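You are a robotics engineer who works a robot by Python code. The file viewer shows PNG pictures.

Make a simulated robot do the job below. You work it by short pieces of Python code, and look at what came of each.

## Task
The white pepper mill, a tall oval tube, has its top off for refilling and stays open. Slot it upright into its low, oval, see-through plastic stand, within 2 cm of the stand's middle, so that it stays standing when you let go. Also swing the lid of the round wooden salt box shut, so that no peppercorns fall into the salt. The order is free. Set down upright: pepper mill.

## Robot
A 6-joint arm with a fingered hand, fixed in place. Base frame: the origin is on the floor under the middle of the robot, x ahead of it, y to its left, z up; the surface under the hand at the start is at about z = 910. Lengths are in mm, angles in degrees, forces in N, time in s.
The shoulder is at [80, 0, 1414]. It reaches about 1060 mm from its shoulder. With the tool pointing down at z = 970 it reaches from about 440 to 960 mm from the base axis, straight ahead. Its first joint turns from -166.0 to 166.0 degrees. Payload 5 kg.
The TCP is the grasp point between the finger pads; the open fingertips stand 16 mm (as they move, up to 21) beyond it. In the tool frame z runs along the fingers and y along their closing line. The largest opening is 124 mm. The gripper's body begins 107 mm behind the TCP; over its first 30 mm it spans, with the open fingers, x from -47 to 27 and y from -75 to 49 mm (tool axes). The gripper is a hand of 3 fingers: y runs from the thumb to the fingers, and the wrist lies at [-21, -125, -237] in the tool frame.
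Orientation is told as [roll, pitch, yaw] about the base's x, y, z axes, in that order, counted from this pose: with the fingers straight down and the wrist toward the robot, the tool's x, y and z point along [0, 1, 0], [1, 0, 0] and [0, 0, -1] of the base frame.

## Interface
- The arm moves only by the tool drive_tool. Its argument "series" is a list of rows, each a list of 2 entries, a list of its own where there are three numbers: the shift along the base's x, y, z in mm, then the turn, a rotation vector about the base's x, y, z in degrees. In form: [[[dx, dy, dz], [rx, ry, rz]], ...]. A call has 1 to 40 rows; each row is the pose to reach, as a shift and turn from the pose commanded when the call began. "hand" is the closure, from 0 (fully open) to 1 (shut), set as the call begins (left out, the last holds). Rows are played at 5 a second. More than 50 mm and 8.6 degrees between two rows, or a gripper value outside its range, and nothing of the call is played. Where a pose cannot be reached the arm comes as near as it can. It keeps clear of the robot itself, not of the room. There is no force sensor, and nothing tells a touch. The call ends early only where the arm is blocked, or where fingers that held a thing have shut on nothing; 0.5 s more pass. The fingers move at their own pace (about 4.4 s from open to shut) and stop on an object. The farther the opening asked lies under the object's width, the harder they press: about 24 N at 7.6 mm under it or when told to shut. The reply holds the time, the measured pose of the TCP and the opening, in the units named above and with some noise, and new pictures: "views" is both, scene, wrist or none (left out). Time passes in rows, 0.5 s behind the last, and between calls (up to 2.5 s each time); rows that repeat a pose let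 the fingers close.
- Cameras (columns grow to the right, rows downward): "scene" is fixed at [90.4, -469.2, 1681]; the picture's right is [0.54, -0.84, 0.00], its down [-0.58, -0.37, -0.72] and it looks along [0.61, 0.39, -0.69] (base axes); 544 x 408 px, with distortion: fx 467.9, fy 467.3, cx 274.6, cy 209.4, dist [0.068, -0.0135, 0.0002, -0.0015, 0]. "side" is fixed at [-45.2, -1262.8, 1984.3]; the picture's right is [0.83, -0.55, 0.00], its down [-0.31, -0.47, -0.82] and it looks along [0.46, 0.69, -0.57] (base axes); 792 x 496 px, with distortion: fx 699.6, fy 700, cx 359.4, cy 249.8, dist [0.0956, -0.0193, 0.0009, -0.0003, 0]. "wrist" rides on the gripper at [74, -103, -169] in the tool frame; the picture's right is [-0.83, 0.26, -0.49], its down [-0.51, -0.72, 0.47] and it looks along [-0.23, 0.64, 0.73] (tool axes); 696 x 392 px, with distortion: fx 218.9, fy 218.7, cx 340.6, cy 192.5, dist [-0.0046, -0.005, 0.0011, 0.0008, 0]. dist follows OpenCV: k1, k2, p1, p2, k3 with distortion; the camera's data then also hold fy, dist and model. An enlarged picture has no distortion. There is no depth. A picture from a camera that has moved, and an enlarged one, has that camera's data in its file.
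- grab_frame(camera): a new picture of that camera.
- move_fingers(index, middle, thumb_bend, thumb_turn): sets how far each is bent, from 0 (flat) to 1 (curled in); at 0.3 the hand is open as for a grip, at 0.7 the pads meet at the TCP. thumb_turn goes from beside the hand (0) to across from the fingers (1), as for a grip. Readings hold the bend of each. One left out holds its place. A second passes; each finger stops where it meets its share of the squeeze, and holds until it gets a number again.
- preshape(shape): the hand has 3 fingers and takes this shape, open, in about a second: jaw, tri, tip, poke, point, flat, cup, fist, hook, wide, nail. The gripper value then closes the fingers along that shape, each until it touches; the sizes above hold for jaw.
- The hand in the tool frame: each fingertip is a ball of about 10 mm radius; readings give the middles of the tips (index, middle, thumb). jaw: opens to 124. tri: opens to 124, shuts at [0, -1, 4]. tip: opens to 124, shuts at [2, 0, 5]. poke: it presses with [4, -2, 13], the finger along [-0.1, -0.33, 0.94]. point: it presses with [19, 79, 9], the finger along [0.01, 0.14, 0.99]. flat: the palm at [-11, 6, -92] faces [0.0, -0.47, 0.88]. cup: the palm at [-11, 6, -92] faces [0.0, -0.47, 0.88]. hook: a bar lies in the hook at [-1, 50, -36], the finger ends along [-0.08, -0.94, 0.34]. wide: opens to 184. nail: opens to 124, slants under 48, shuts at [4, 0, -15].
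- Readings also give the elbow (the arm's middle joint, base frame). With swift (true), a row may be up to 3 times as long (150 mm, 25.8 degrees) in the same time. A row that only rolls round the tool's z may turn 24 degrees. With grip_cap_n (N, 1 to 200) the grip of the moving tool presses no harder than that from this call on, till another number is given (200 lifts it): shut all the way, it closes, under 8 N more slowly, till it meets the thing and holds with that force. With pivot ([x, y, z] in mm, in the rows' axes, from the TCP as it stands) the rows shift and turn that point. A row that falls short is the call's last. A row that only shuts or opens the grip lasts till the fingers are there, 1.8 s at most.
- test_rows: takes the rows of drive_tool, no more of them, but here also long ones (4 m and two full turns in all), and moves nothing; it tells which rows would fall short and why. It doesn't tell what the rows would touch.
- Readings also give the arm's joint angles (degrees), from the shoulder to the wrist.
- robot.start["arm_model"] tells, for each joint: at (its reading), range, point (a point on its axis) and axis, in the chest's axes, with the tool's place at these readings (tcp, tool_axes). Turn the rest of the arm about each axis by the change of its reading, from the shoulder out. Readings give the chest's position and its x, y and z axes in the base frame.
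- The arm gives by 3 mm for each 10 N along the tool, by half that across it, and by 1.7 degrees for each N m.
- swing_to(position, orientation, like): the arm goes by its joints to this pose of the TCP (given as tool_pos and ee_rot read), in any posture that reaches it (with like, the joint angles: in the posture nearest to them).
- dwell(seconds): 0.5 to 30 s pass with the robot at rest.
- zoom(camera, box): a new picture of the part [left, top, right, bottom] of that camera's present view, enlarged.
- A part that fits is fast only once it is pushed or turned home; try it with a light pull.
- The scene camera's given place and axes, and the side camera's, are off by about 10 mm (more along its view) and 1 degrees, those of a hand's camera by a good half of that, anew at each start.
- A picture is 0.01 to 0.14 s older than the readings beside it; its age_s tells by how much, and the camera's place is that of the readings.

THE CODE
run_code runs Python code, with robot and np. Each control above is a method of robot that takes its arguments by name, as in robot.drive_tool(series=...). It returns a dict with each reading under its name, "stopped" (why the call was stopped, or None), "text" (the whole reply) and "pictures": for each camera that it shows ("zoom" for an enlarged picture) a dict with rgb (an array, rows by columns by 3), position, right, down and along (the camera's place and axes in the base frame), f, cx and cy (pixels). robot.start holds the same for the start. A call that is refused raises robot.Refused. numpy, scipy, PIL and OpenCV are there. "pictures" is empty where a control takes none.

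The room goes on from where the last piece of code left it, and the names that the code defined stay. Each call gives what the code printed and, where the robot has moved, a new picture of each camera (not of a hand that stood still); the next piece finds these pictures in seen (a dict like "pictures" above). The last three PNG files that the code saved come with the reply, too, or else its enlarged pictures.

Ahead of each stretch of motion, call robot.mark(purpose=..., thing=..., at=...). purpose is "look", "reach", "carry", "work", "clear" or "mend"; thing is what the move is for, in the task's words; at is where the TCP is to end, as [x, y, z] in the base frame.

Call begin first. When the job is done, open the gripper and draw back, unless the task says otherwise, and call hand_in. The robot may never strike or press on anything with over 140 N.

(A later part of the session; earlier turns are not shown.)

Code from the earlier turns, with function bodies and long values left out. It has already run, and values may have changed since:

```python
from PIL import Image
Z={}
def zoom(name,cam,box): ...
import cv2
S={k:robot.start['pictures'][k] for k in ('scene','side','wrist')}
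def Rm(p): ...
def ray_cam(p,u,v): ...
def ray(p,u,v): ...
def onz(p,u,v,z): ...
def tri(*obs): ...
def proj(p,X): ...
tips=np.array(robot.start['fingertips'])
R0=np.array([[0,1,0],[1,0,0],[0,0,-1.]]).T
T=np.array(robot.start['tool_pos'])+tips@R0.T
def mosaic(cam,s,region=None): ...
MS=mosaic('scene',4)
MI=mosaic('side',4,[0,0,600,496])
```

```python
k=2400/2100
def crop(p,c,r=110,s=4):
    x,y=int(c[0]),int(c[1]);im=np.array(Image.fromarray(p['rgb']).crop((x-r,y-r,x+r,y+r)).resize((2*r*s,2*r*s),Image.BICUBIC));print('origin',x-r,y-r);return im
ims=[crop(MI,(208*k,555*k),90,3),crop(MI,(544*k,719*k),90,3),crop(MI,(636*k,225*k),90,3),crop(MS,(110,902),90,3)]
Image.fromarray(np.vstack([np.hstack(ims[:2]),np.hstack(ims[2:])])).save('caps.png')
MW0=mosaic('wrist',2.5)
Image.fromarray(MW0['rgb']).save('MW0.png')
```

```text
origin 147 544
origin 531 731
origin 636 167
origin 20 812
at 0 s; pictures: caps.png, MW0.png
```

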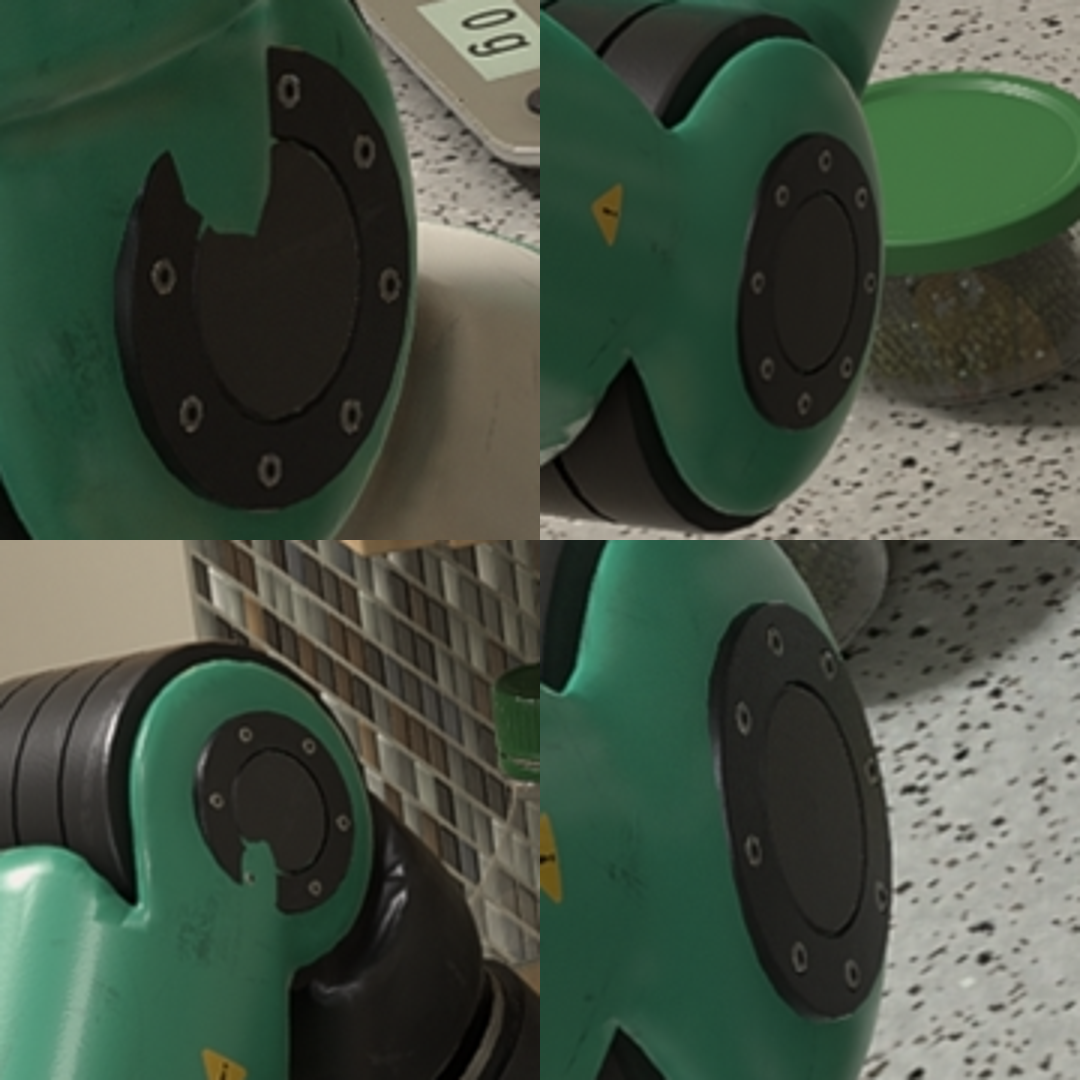

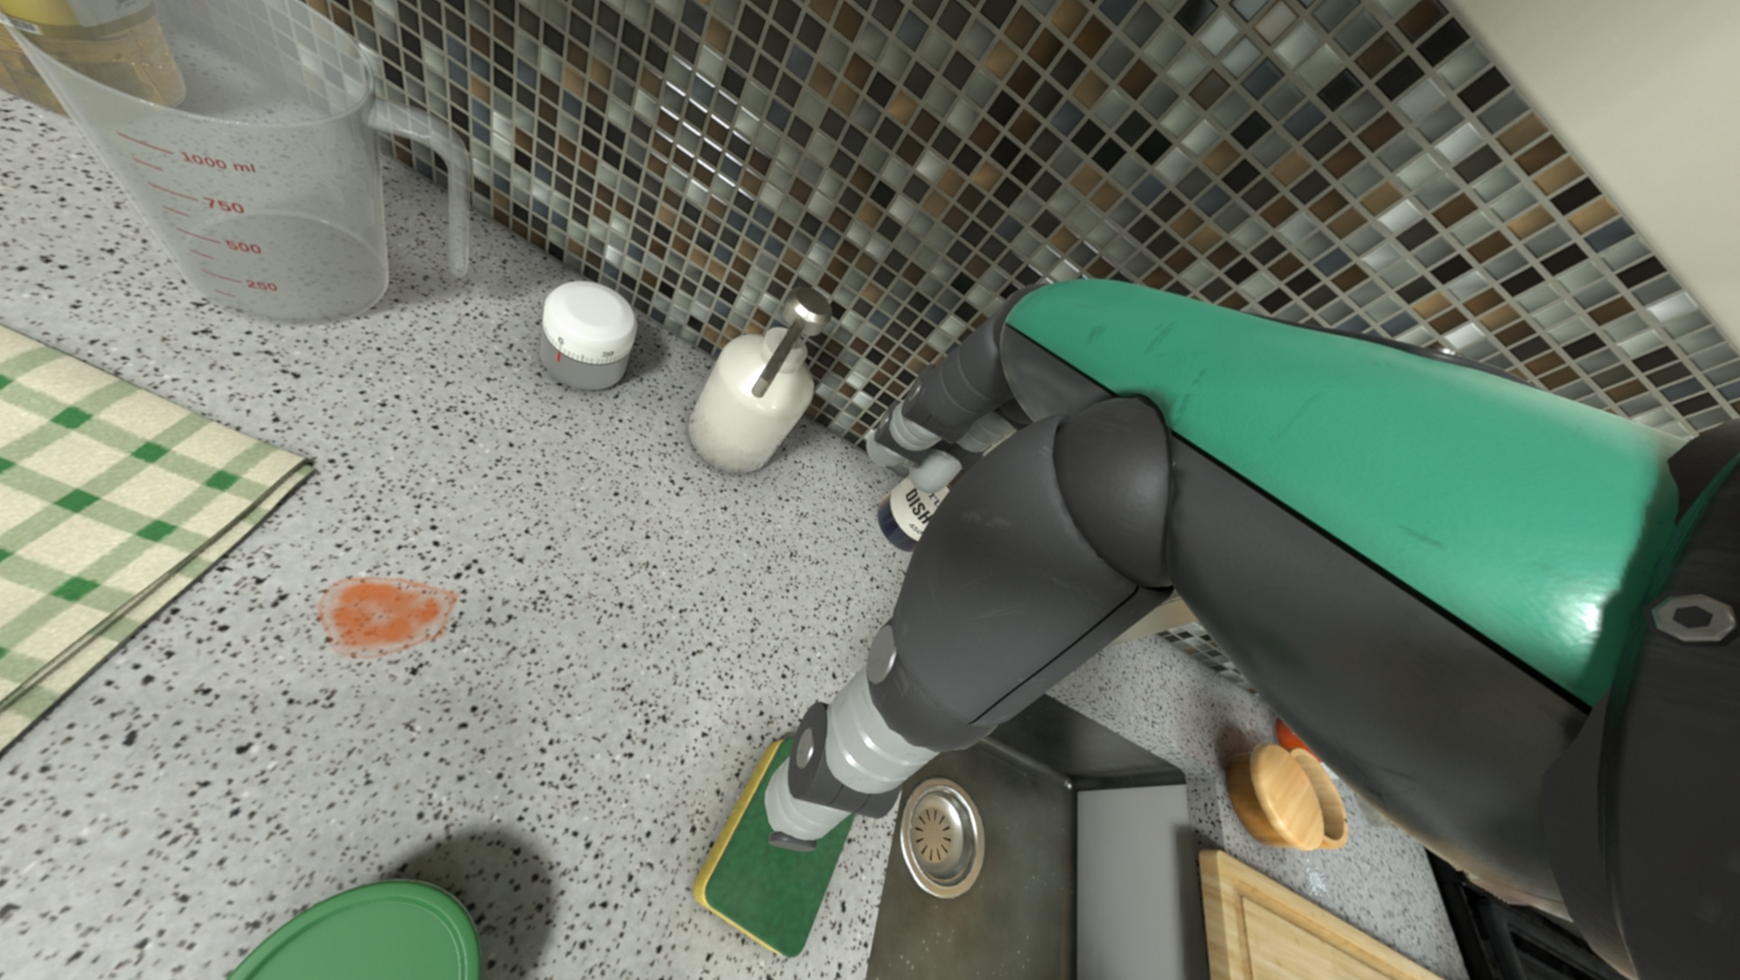

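```python
from scipy.optimize import least_squares
from scipy.spatial.transform import Rotation as Rot
def Rtool(rpy): return Rot.from_euler('xyz',rpy,degrees=True).as_matrix()@R0
for n,p in Z.items(): p['cam']='scene' if p['position'][1]>-600 else 'side'
MS['cam']='scene';MI['cam']='side';MW0['cam']='wrist'
for n in S:S[n]['cam']=n
CAL={c:np.zeros(6) for c in('scene','side','wrist')}
def fix(p,cal=None,cam=None):
    d=(cal or CAL)[cam or p['cam']];R=Rm(p);q=dict(p)
    u,_,vt=np.linalg.svd(R);R=u@vt
    q['position']=np.array(p['position'])+R.T@d[:3];R2=Rot.from_rotvec(np.radians(d[3:])).as_matrix()@R
    q['right'],q['down'],q['along']=R2;return q
mi=lambda u,v:(MI,u*k,v*k); ms=lambda u,v:(MS,u,v); mw=lambda u,v:(MW0,u,v)
hs=lambda u,v:(Z['h_sc'],u,v); hi=lambda u,v:(Z['h_si'],u,v)
ch=np.array([0,0,1413.7])
am=robot.start['arm_model']
PT=[]
def add(obs,kind='free',val=None,w=1.): PT.append(dict(obs=obs,kind=kind,val=val,w=w))
add([(Z['c'],386,217),(Z['salt_si'],503,293)])
add([hs(180,207),hi(283,282)]);add([hs(186,288),hi(268,366)]);add([hs(405,141),hi(539,263)]);add([hs(423,199),hi(547,328)]);add([hs(341,156),hi(473,265)]);add([hs(371,197),hi(497,316)])
add([ms(153,587),mi(711,590),mw(314,462)],w=.5)
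add([ms(742,546),mi(995,607)]);add([ms(692,528),mi(975,591)]);add([ms(1004,757),mi(1234,846)],'counter',w=.5)
add([ms(1495,1497),mi(1233,1346)],w=.5);add([ms(1185,311),mi(1134,480)],w=.5);add([ms(1192,99),mi(1134,371)],w=.5);add([ms(1011,261),mi(1073,440)],w=.5)
add([ms(213,661),mi(727,641),mw(458,597)],'counter',w=.3)
add([ms(1165,843),mi(1268,907),mw(1291,795)],w=.2)
add([ms(479,346),mi(968,459),mw(809,304)],w=.3)
add([hs(175,333),hi(251,410),mw(800,803)],'known',(T[2],2.),w=.3)
add([hs(408,229),hi(527,358),mw(928,474)],'known',(T[1],2.),w=.3)
add([(MI,147+278/3,544+281/3)],'line',(ch+am['point'][1],np.array(am['axis'][1]),1.))
add([(MI,531+(814.5-540)/3,731+282.5/3),(MS,20+(813.5-540)/3,812+(809-540)/3)],'line',(ch+am['point'][3]+np.array([-1,-.5,0]),np.array(am['axis'][3]),1.5))
add([(MI,636+280/3,167+(811-540)/3)],'line',(ch+am['point'][5]+np.array([-.5,0,-1]),np.array(am['axis'][5]),2.))
G=dict(zc=910.,wx=890.,wyaw=0.)
def solve_pt(P,cal,g,cache):
    A=[];b=[]
    X0=P.get('X')
    for p,u,v in P['obs']:
        if id(p) not in cache: q=fix(p,cal);cache[id(p)]=(q['position'],Rm(q))
        o,R=cache[id(p)];key=(id(p),u,v)
        if key not in RC: RC[key]=ray_cam(p,u,v)
        x,y,_=RC[key]
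        dep=1000. if X0 is None else R[2]@(X0-o)
        sg={'scene':.0006,'side':.0004,'wrist':.003}[p['cam']]/P['w']*abs(dep)
        for r in (R[0]-x*R[2],R[1]-y*R[2]): A.append(r/sg);b.append(r@o/sg)
    kd=P['kind']
    if kd=='counter':A.append([0,0,5.]);b.append(5*g['zc'])
    if kd=='wall':a=np.radians(g['wyaw']);A.append([3*np.cos(a),3*np.sin(a),0]);b.append(3*g['wx'])
    if kd=='known':
        for i in range(3):A.append(np.eye(3)[i]/P['val'][1]);b.append(P['val'][0][i]/P['val'][1])
    if kd=='line':
        o,d,s=P['val'];M=(np.eye(3)-np.outer(d,d)/(d@d))/s
        for i in range(3):A.append(M[i]);b.append(M[i]@o)
    A=np.array(A);b=np.array(b);X=np.linalg.solve(A.T@A,A.T@b);return X,A@X-b
RC={}
def BA(verbose=True):
    global CAL,G
    def un(x):return {c:x[6*i:6*i+6] for i,c in enumerate(('scene','side','wrist'))},dict(zc=x[18],wx=x[19],wyaw=x[20])
    def res(x):
        cal,g=un(x);cache={}
        r=[solve_pt(P,cal,g,cache)[1] for P in PT]
        r+=[cal['scene']/[7,7,12,.7,.7,.7],cal['side']/[7,7,12,.7,.7,.7],cal['wrist']/[4,4,6,.4,.4,.4],[(g['zc']-910)/5,(g['wx']-890)/100,g['wyaw']/20]]
        return np.concatenate(r)
    x=np.r_[CAL['scene'],CAL['side'],CAL['wrist'],G['zc'],G['wx'],G['wyaw']]
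    for it in range(2):
        cache={}
        for P in PT:P['X']=solve_pt(P,*un(x),cache)[0]
        s=least_squares(res,x,loss='soft_l1',f_scale=2.,x_scale=np.r_[[5,5,5,.3,.3,.3]*3,5,5,.5]);x=s.x
    CAL,G=un(x);cache={}
    for P in PT:P['X'],P['r']=solve_pt(P,CAL,G,cache)
    print({c:v.round(2) for c,v in CAL.items()},G,s.cost,len(s.fun))
    print('sd',np.sqrt(np.diag(np.linalg.inv(s.jac.T@s.jac))).round(2))
    if verbose:
        for P in PT:
            if not P.get('auto'):print(P['kind'],P['X'].round(1),P['r'].round(1))
np.set_printoptions(suppress=True,linewidth=160)
BA()
```

```text
{'scene': array([ 4.9 , -1.69,  3.09, -1.01,  0.75,  0.05]), 'side': array([-6.43, -1.8 , -5.76,  0.08, -0.19,  0.32]), 'wrist': array([-1.09,  2.1 ,  2.85,  0.19,  0.26,  0.08])} {'zc': np.float64(910.5987172834018), 'wx': np.float64(890.0), 'wyaw': np.float64(0.0)} 8.709827910717102 138
sd [  4.47   2.58   4.8    0.19   0.22   0.31   6.47   4.42   8.26   0.13   0.19   0.32   2.11   2.37   3.26   0.37   0.34   0.33   3.17 100.    20.  ]
free [ 756.4 -189.2  974. ] [-0.   0.1  0.  -0.1]
free [ 578.   431.2 1195.1] [-0.  -0.2 -0.   0.2]
free [ 564.9  430.8 1154.4] [-0.   0.2  0.1 -0.3]
free [ 706.4  414.2 1181. ] [ 0.   0.2  0.  -0.2]
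free [ 708.2  415.5 1144.4] [ 0.  0.  0. -0.]
free [ 682.1  440.4 1175.6] [-0.  -0.1 -0.   0.2]
free [ 692.5  440.3 1145.6] [ 0.   0.2  0.  -0.3]
free [653.3 708.  908.1] [-0.2 -0.2  0.7  0.1 -0.3  0.4]
free [ 628.    80.9 1181.5] [ 0.  -0.1 -0.1  0.2]
free [ 631.1  116.2 1177.4] [-0.  0.  0. -0.]
counter [824.8  81.  910.6] [ 0.2 -0.2 -0.3  0.1 -0. ]
free [ 515.9 -392.3  933. ] [-0.1  0.2  0.2 -0.2]
free [ 584.2 -185.  1393.2] [-0.  -0.9 -0.2  1.4]
free [ 586.7 -184.4 1460. ] [ 0.1  0.7  0.  -1.2]
free [ 585.8 -114.6 1391.4] [-0.  -0.1 -0.   0.2]
counter [620.1 597.5 910.6] [-0.2 -0.9 -0.1  1.5 -0.  -0.2  0. ]
free [742.8 -88.6 984.6] [ 0.2 -0.2 -0.1 -0.1 -0.4  0.4]
free [ 830.8  511.4 1072.9] [-0.6 -0.   0.6  0.1  0.1  0.2]
known [ 554.7  440.2 1128.9] [-0.   0.3 -0.7  0.1  0.2 -0.4 -0.  -0.1  0.1]
known [ 699.8  424.7 1126.5] [ 0.2  0.1 -0.  -0.1 -0.1  0.3  0.1  0.1  0.2]
line [ 123.6  -44.1 1414. ] [-0.   0.   0.   0.   0.1]
line [ 335.5  180.7 1134.7] [-0.2 -0.2  0.1  0.  -0.  -0.  -0.2]
line [ 519.1  384.3 1381.4] [-0.  -0.  -0.  -0.  -0.1]
at 0 s; pictures: none, as the robot has not moved
```

```python
def rect(p,O,U,V,nu,nv):
    uu,vv=np.meshgrid(np.arange(nu),np.arange(nv));X=np.array(O)+uu[...,None]*np.array(U)+vv[...,None]*np.array(V)
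    q=fix(p);uv=proj(q,X.reshape(-1,3)).reshape(nv,nu,2).astype(np.float32)
    dep=(X-q['position'])@q['along'];uv[dep<20]=-10
    return cv2.remap(p['rgb'],uv[...,0],uv[...,1],cv2.INTER_CUBIC),X
def hp(im,s=6):
    g=cv2.cvtColor(im,cv2.COLOR_RGB2GRAY).astype(np.float32);return cv2.GaussianBlur(g,(0,0),1.)-cv2.GaussianBlur(g,(0,0),s)
def match(ps,O,U,V,nu,nv,kind,step=50,r=22,sr=12,th=.7,w=1.):
    ims=[rect(p,O,U,V,nu,nv)[0] for p in ps];gs=[hp(i) for i in ims];out=[]
    O,U,V=map(np.array,(O,U,V))
    for y in range(r+sr,nv-r-sr,step):
        for x in range(r+sr,nu-r-sr,step):
            t=gs[0][y-r:y+r+1,x-r:x+r+1]
            if t.std()<4 or (ims[0][y-r:y+r+1,x-r:x+r+1].sum(2)==0).any():continue
            if kind=='counter':
                c=ims[0][y-r:y+r+1,x-r:x+r+1].astype(float)
                if (c.max(2)-c.min(2)).mean()>18:continue
            gx,gy=np.gradient(t);ev=np.linalg.eigvalsh(np.cov(gx.ravel(),gy.ravel()))
            if ev[0]<.3*ev[1]:continue
            obs=[(ps[0],*proj(fix(ps[0]),O+x*U+y*V)[0])]
            for p,g in zip(ps[1:],gs[1:]):
                m=cv2.matchTemplate(g[y-r-sr:y+r+sr+1,x-r-sr:x+r+sr+1],t,cv2.TM_CCOEFF_NORMED);_,mx,_,(i,j)=cv2.minMaxLoc(m)
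                if mx>th and 0<i<2*sr and 0<j<2*sr:
                    dx=.5*(m[j,i-1]-m[j,i+1])/(m[j,i-1]-2*mx+m[j,i+1]);dy=.5*(m[j-1,i]-m[j+1,i])/(m[j-1,i]-2*mx+m[j+1,i])
                    obs.append((p,*proj(fix(p),O+(x+i-sr+dx)*U+(y+j-sr+dy)*V)[0]))
            if len(obs)>1:out.append(dict(obs=obs,kind=kind,val=None,w=w,auto=True))
    print(kind,len(out),sum(len(o['obs'])>2 for o in out));return out,ims
mc,ims=match([MS,MI,MW0],[920,900,G['zc']],[0,-1,0],[-1,0,0],1500,700,'counter')
Image.fromarray(np.vstack(ims[:2])).save('ortho.png')
for u,v in [(610,517),(1100,712),(1400,826),(1960,1059)]:print(onz(fix(MS),u,v,G['zc']))
```

```text
counter 102 38
[893.43643447 490.19783248 910.59871728]
[895.21780697  54.1911709  910.59871728]
[ 900.49349731 -160.45592216  910.59871728]
[ 894.05531275 -495.19341651  910.59871728]
at 0 s; pictures: ortho.png
```

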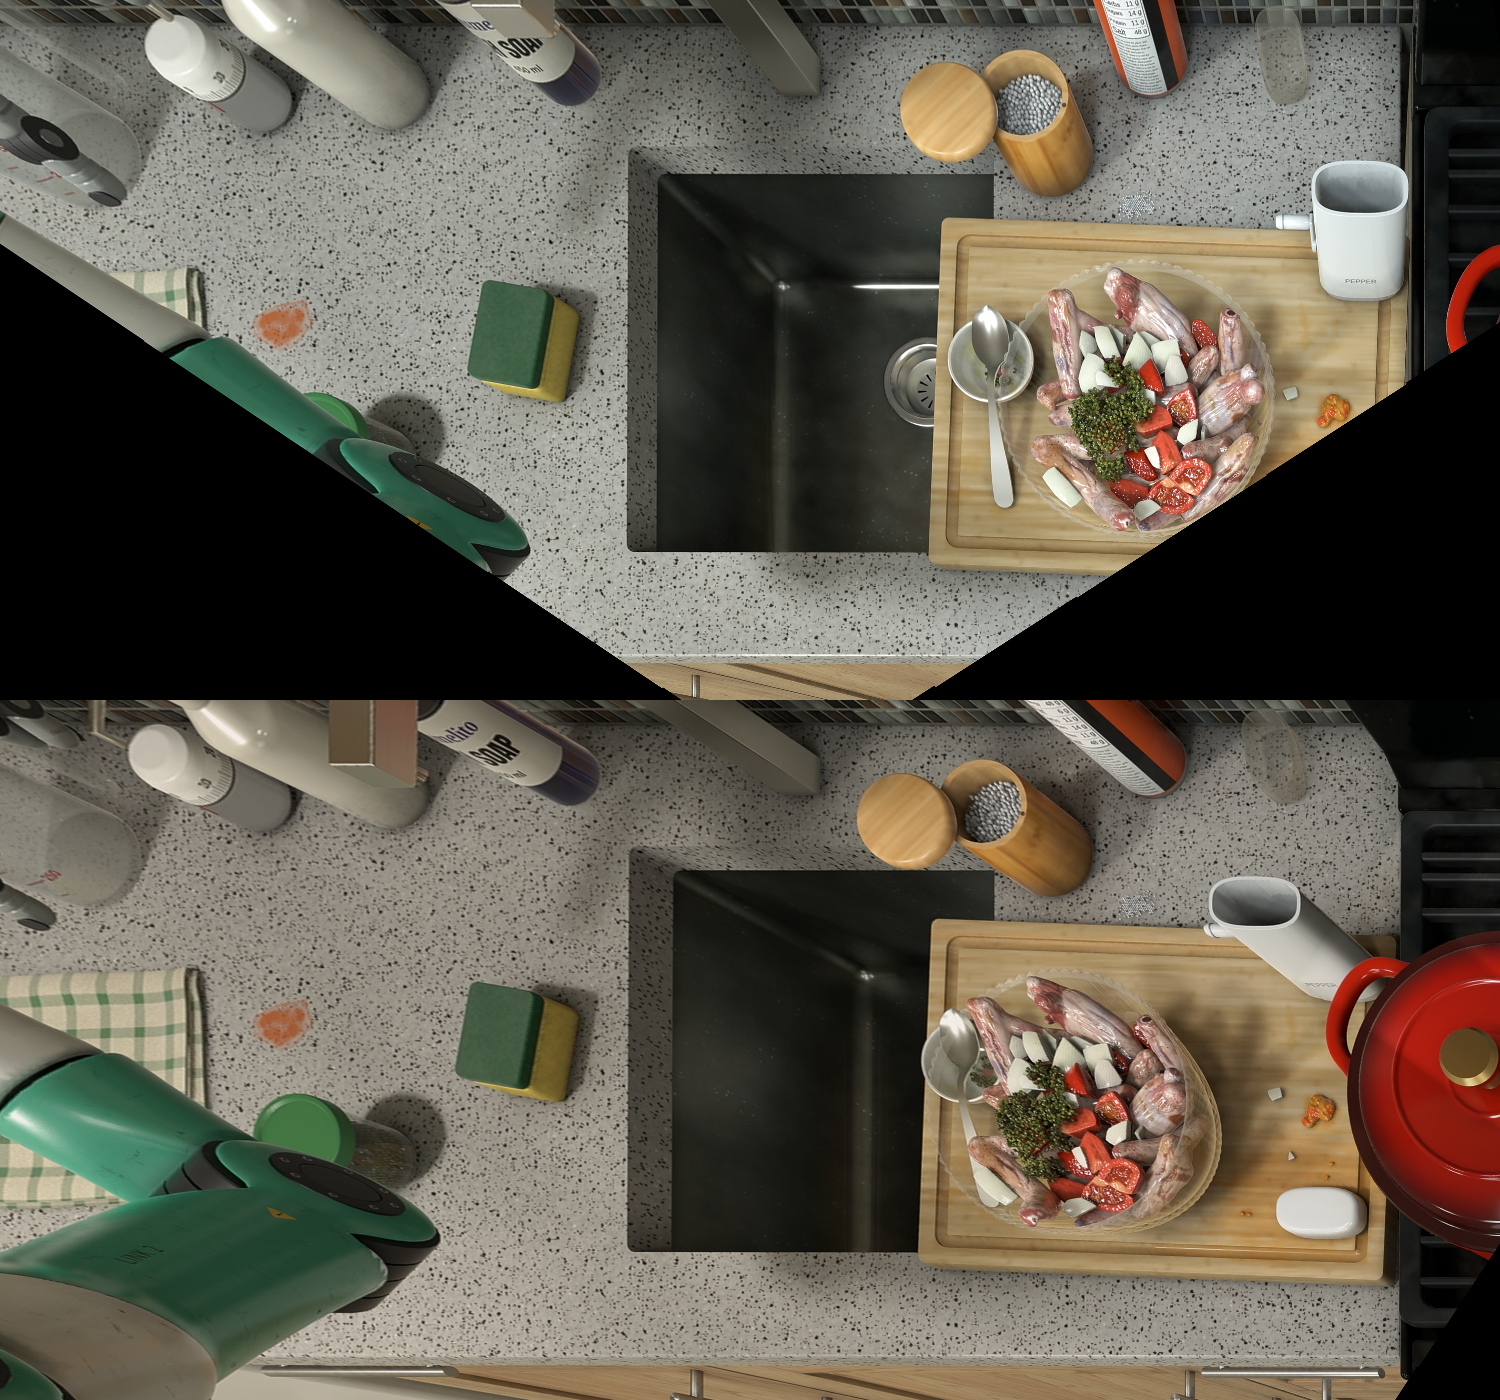

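```python
G['wx']=895.
mwl,ims=match([MS,MI,MW0],[895,900,1400],[0,-1,0],[0,0,-1],1500,490,'wall',step=70,r=35,sr=9,th=.65)
PT+=mc+mwl
BA()
print(np.percentile([np.abs(P['r']).max() for P in PT if P.get('auto')],[50,90,100]))
def tf(*obs): return tri(*[(fix(p),u,v) for p,u,v in obs])
print('crank tip',tf((Z['mill_sc'],89,96),(Z['mill_si'],277,88)))
print('mill top',tf((Z['mill_sc'],318,131),(Z['mill_si'],415,135)))
print('stand',tf((Z['stand_sc'],274,207),(Z['stand_si'],374,260)))
print('handle',tf(ms(2072,562),mi(1368,670)))
print('can top',tf(ms(1548,738),mi(1548,888)))
```

```text
wall 27 6
{'scene': array([ 4.86, -0.6 ,  3.67, -1.14,  0.75,  0.08]), 'side': array([-5.62,  0.44, -4.72, -0.03, -0.17,  0.38]), 'wrist': array([-0.36,  3.3 ,  5.94,  0.2 ,  0.45, -0.09])} {'zc': np.float64(910.008849413795), 'wx': np.float64(899.7155742915978), 'wyaw': np.float64(-0.061365713098033584)} 22.715672539830088 871
sd [3.42 1.69 4.16 0.09 0.14 0.14 5.68 1.93 7.37 0.06 0.15 0.12 1.77 1.9  1.65 0.23 0.18 0.17 1.51 2.45 0.19]
free [ 757.4 -188.3  974.5] [-0.   0.2  0.1 -0.2]
free [ 578.1  431.4 1196.1] [-0.  -0.1 -0.   0.1]
free [ 565.   430.9 1155.3] [-0.   0.3  0.1 -0.3]
free [ 706.4  414.4 1182.2] [ 0.   0.2  0.  -0.3]
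free [ 708.3  415.7 1145.7] [ 0.   0.1  0.  -0.1]
free [ 682.1  440.6 1176.8] [-0.  -0.1 -0.   0.1]
free [ 692.5  440.4 1146.9] [ 0.   0.3  0.1 -0.4]
free [652.4 704.9 911.6] [-0.1 -0.1  0.7 -0.1 -0.3  0.5]
free [ 628.6   81.6 1181.8] [ 0.  -0.1 -0.   0.1]
free [ 631.7  116.8 1177.8] [-0.   0.1  0.  -0.1]
counter [827.   83.3 910. ] [-0.  -0.2 -0.   0.2  0. ]
free [ 517.2 -391.5  932.7] [-0.1  0.2  0.2 -0.2]
free [ 584.8 -184.4 1393.1] [-0.  -0.9 -0.2  1.3]
free [ 587.1 -183.8 1460. ] [ 0.1  0.8  0.  -1.3]
free [ 586.4 -113.9 1391.3] [-0.  -0.1 -0.   0.1]
counter [621.1 598.6 910. ] [-0.  -0.5  0.1  1.9 -0.4 -0.6  0.1]
free [744.7 -86.6 983.5] [ 0.1 -0.1 -0.1  0.  -0.   0. ]
free [ 829.6  510.4 1074.7] [-0.6  0.3  0.5  0.3  0.5 -0.5]
known [ 555.   440.4 1129.4] [ 0.   0.4 -0.6  0.2  0.2 -0.3  0.1  0.   0.4]
known [ 699.6  424.9 1126.9] [ 0.2  0.5 -0.1  0.2  0.1 -0.3  0.   0.2  0.5]
line [ 123.9  -44.6 1413.6] [ 0.  -0.1 -0.1 -0.1 -0.3]
line [ 335.9  180.7 1135. ] [-0.3 -0.2  0.2  0.1  0.1  0.1  0. ]
line [ 519.1  384.6 1381.9] [0.  0.1 0.  0.1 0.2]
[0.08287088 0.19027625 3.35104   ]
crank tip (array([ 628.9, -386.9, 1000.7]), [0.4, 0.4])
mill top (array([ 627.4, -461.7, 1037.7]), [0.1, 0.1])
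stand (array([ 854.9, -383.3,  921.5]), [0.0, 0.0])
handle (array([ 546.5, -460.6, 1416.9]), [0.2, 0.2])
can top (array([ 860. , -250.7, 1051.2]), [0.8, 0.8])
at 0 s; pictures: none, as the robot has not moved
```

```python
def ortho(p,c,half=60,s=5,grid=10,gain=1.):
    n=int(2*half*s);im,_=rect(p,[c[0]+half,c[1]+half,c[2]],[0,-1/s,0],[-1/s,0,0],n,n)
    if gain!=1: m=im.mean((0,1));im=((im-m)*gain+128).clip(0,255).astype(np.uint8)
    im=im.copy()
    if grid:
        for a in np.arange(-(half//grid)*grid,half+1,grid):
            for b in np.arange(-(half//grid)*grid,half+1,grid):
                cv2.circle(im,(int((a+half)*s),int((b+half)*s)),3 if a==0==b else 1,(255,0,0),-1)
    return im
def save(n,rows): Image.fromarray(np.vstack([np.hstack(r) for r in rows])).save(n+'.png')
save('o1',[[ortho(Z[n],[627.4,-461.7,1037.7]) for n in('mill_sc','mill_si')]])
save('o2',[[ortho(Z[n],[855,-383,z],gain=2.) for n in('stand_sc','stand_si')] for z in(934,910)])
save('o3',[[ortho(Z[n],[755,-120,z],90,4) for n in('c','salt_si')] for z in(974.5,984.5)])
```

```text
at 0 s; pictures: o1.png, o2.png, o3.png
```

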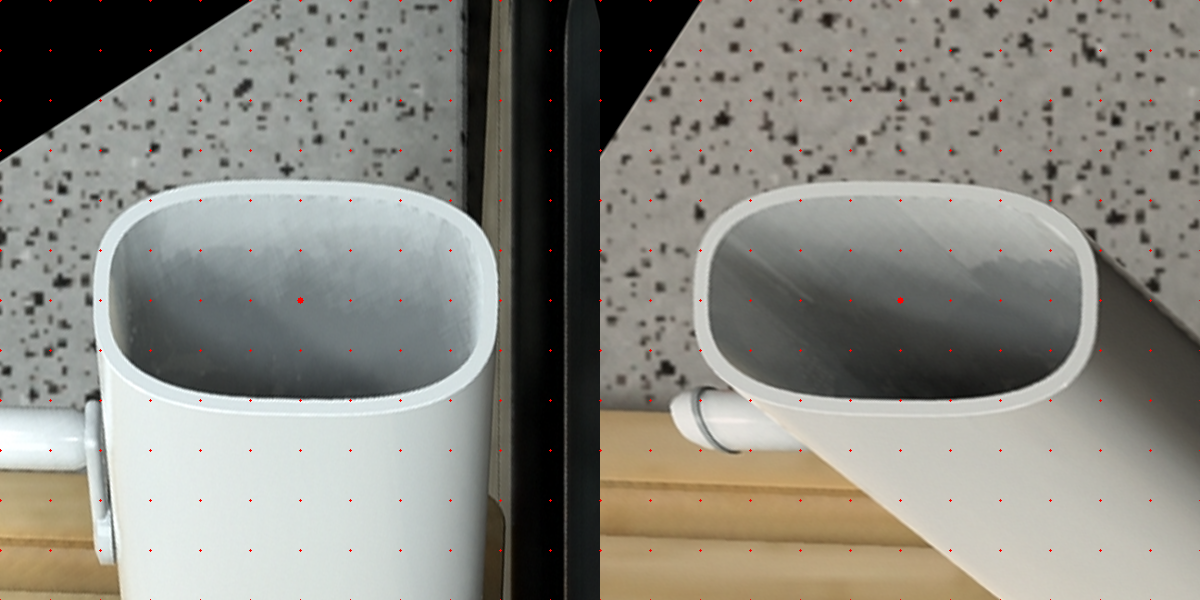

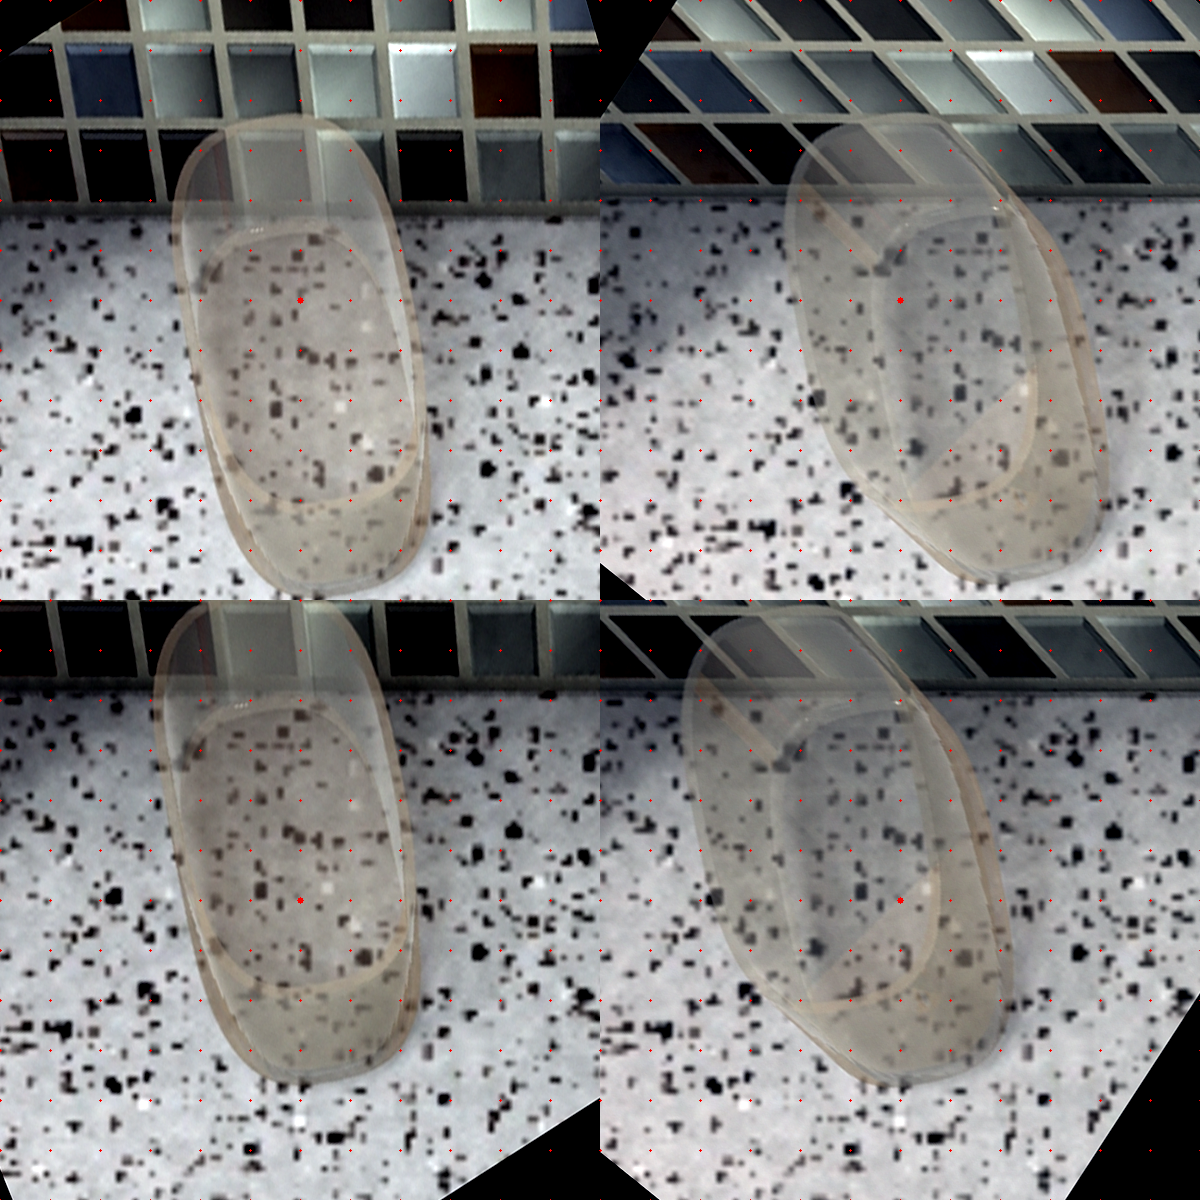

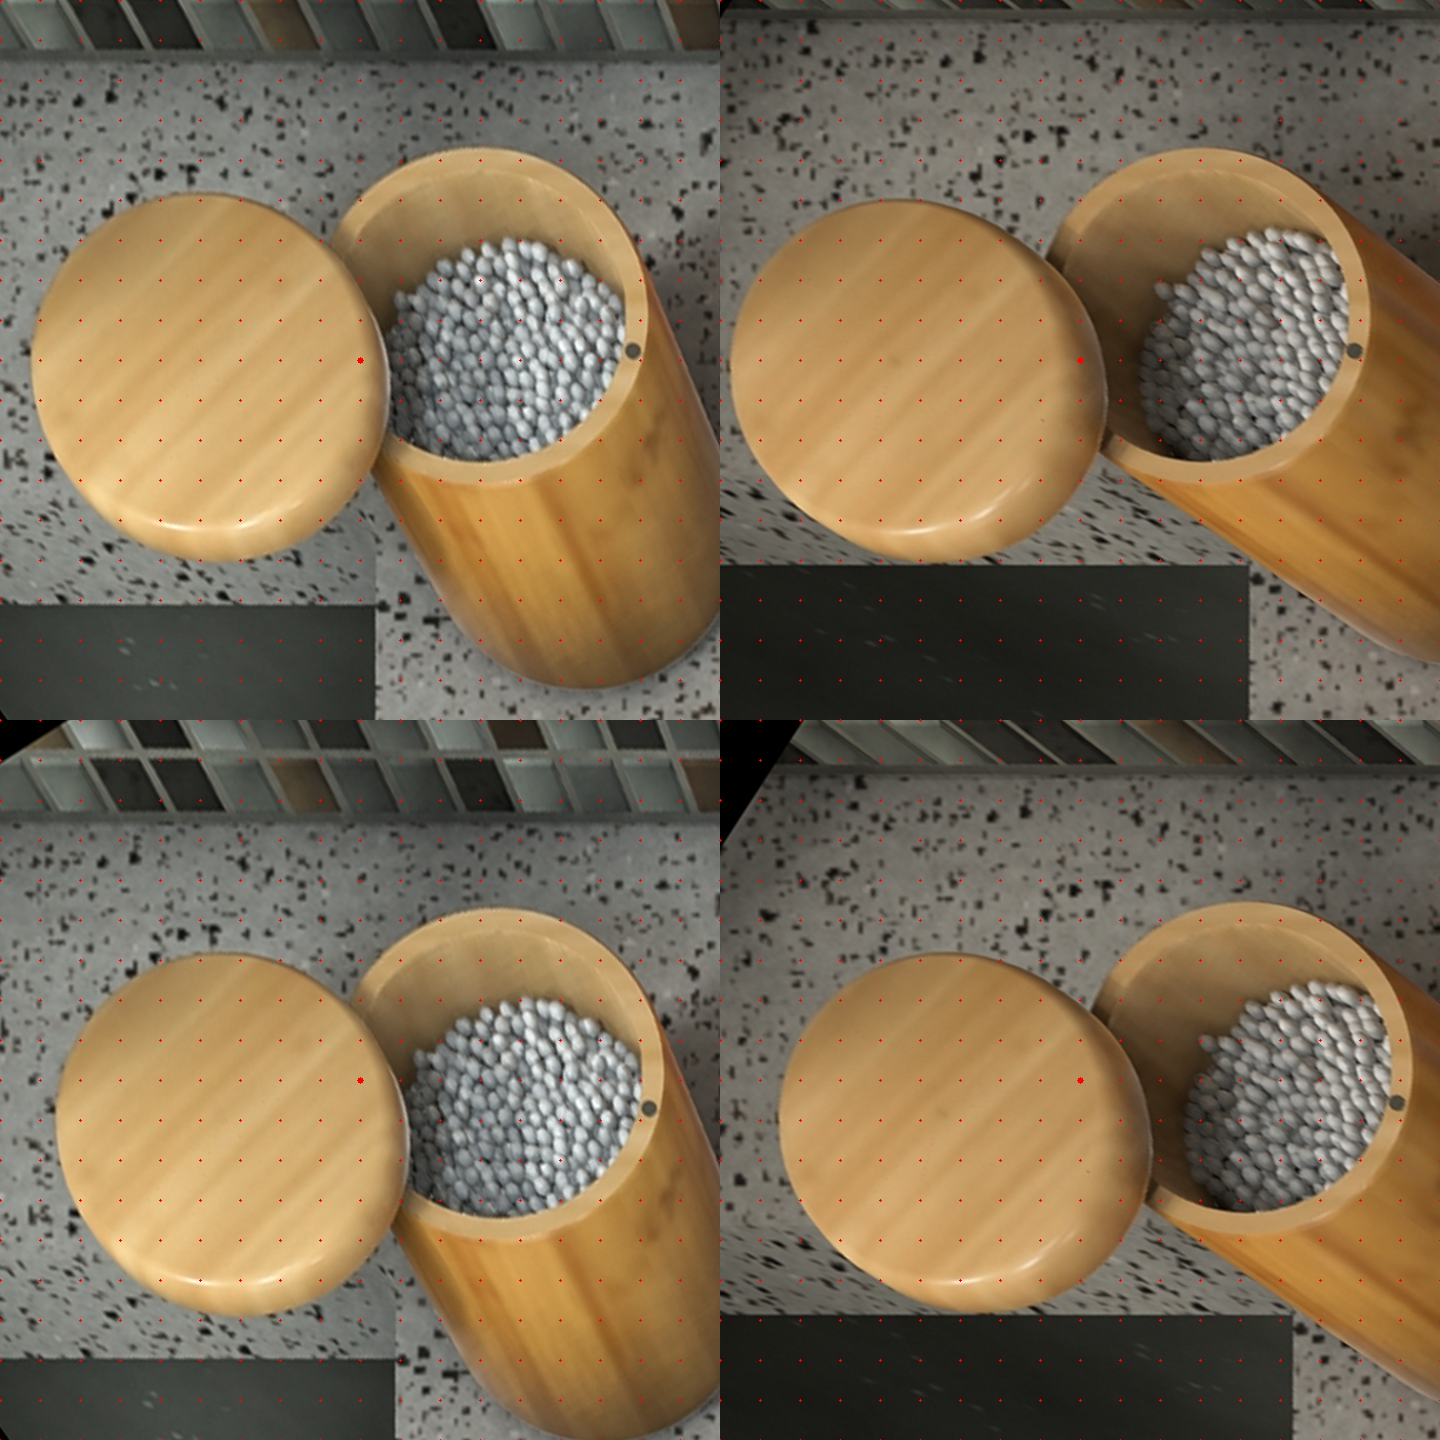

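```python
def zoom(name,cam,box,sv=True):
    p=robot.zoom(camera=cam,box=[int(b) for b in box])['pictures']['zoom'];p['cam']=cam;Z[name]=p
    if sv:Image.fromarray(p['rgb']).save(name+'.png')
    return p
def oval(c,a,b,yaw,n=2.9,N=200):
    t=np.linspace(0,2*np.pi,N,endpoint=False);r=(np.abs(np.cos(t)/a)**n+np.abs(np.sin(t)/b)**n)**(-1/n)
    y=np.radians(yaw);return np.c_[c[0]+r*np.cos(t+y),c[1]+r*np.sin(t+y),np.full(N,c[2])]
def over(p,curves,s=2,gain=1):
    im=cv2.resize(p['rgb'],None,fx=s,fy=s,interpolation=cv2.INTER_CUBIC)
    if gain!=1: m=im.mean((0,1));im=((im-m)*gain+128).clip(0,255).astype(np.uint8)
    cols=[(255,0,0),(0,200,0),(0,0,255),(255,0,255),(0,200,200),(255,160,0)]
    for i,C in enumerate(curves):
        for u,v in proj(fix(p),C):
            if abs(u)<1e4 and abs(v)<1e4:cv2.circle(im,(int(round((u+.5)*s-.5)),int(round((v+.5)*s-.5))),1,cols[i%6],-1)
    return im
zoom('f_sc','scene',[408,325,470,370],0);zoom('f_si','side',[392,368,442,402],0)
M0=np.array([627.8,-460.9,1037.7])
cs=[oval(M0,40.3,23.4,90,N=90),oval([*M0[:2],950],40.3,23.4,90,N=90),oval([*M0[:2],930],36.5,19.5,90,N=90)]
save('o1',[[over(Z['f_sc'],[])],[over(Z['f_sc'],cs)]]);save('o2',[[over(Z['f_si'],[],1.5)],[over(Z['f_si'],cs,1.5)]]);save('o3',[[over(Z['mill_sc'],cs)]])
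print('board',tf(ms(705,1379),mi(790,1136)),tf(ms(1064,999),mi(1158,1002)))
```

```text
board (array([379.2, -67.8, 928.2]), [0.3, 0.3]) (array([659.9, -75. , 927.4]), [0.6, 0.6])
at 0 s; pictures: o1.png, o2.png, o3.png
```

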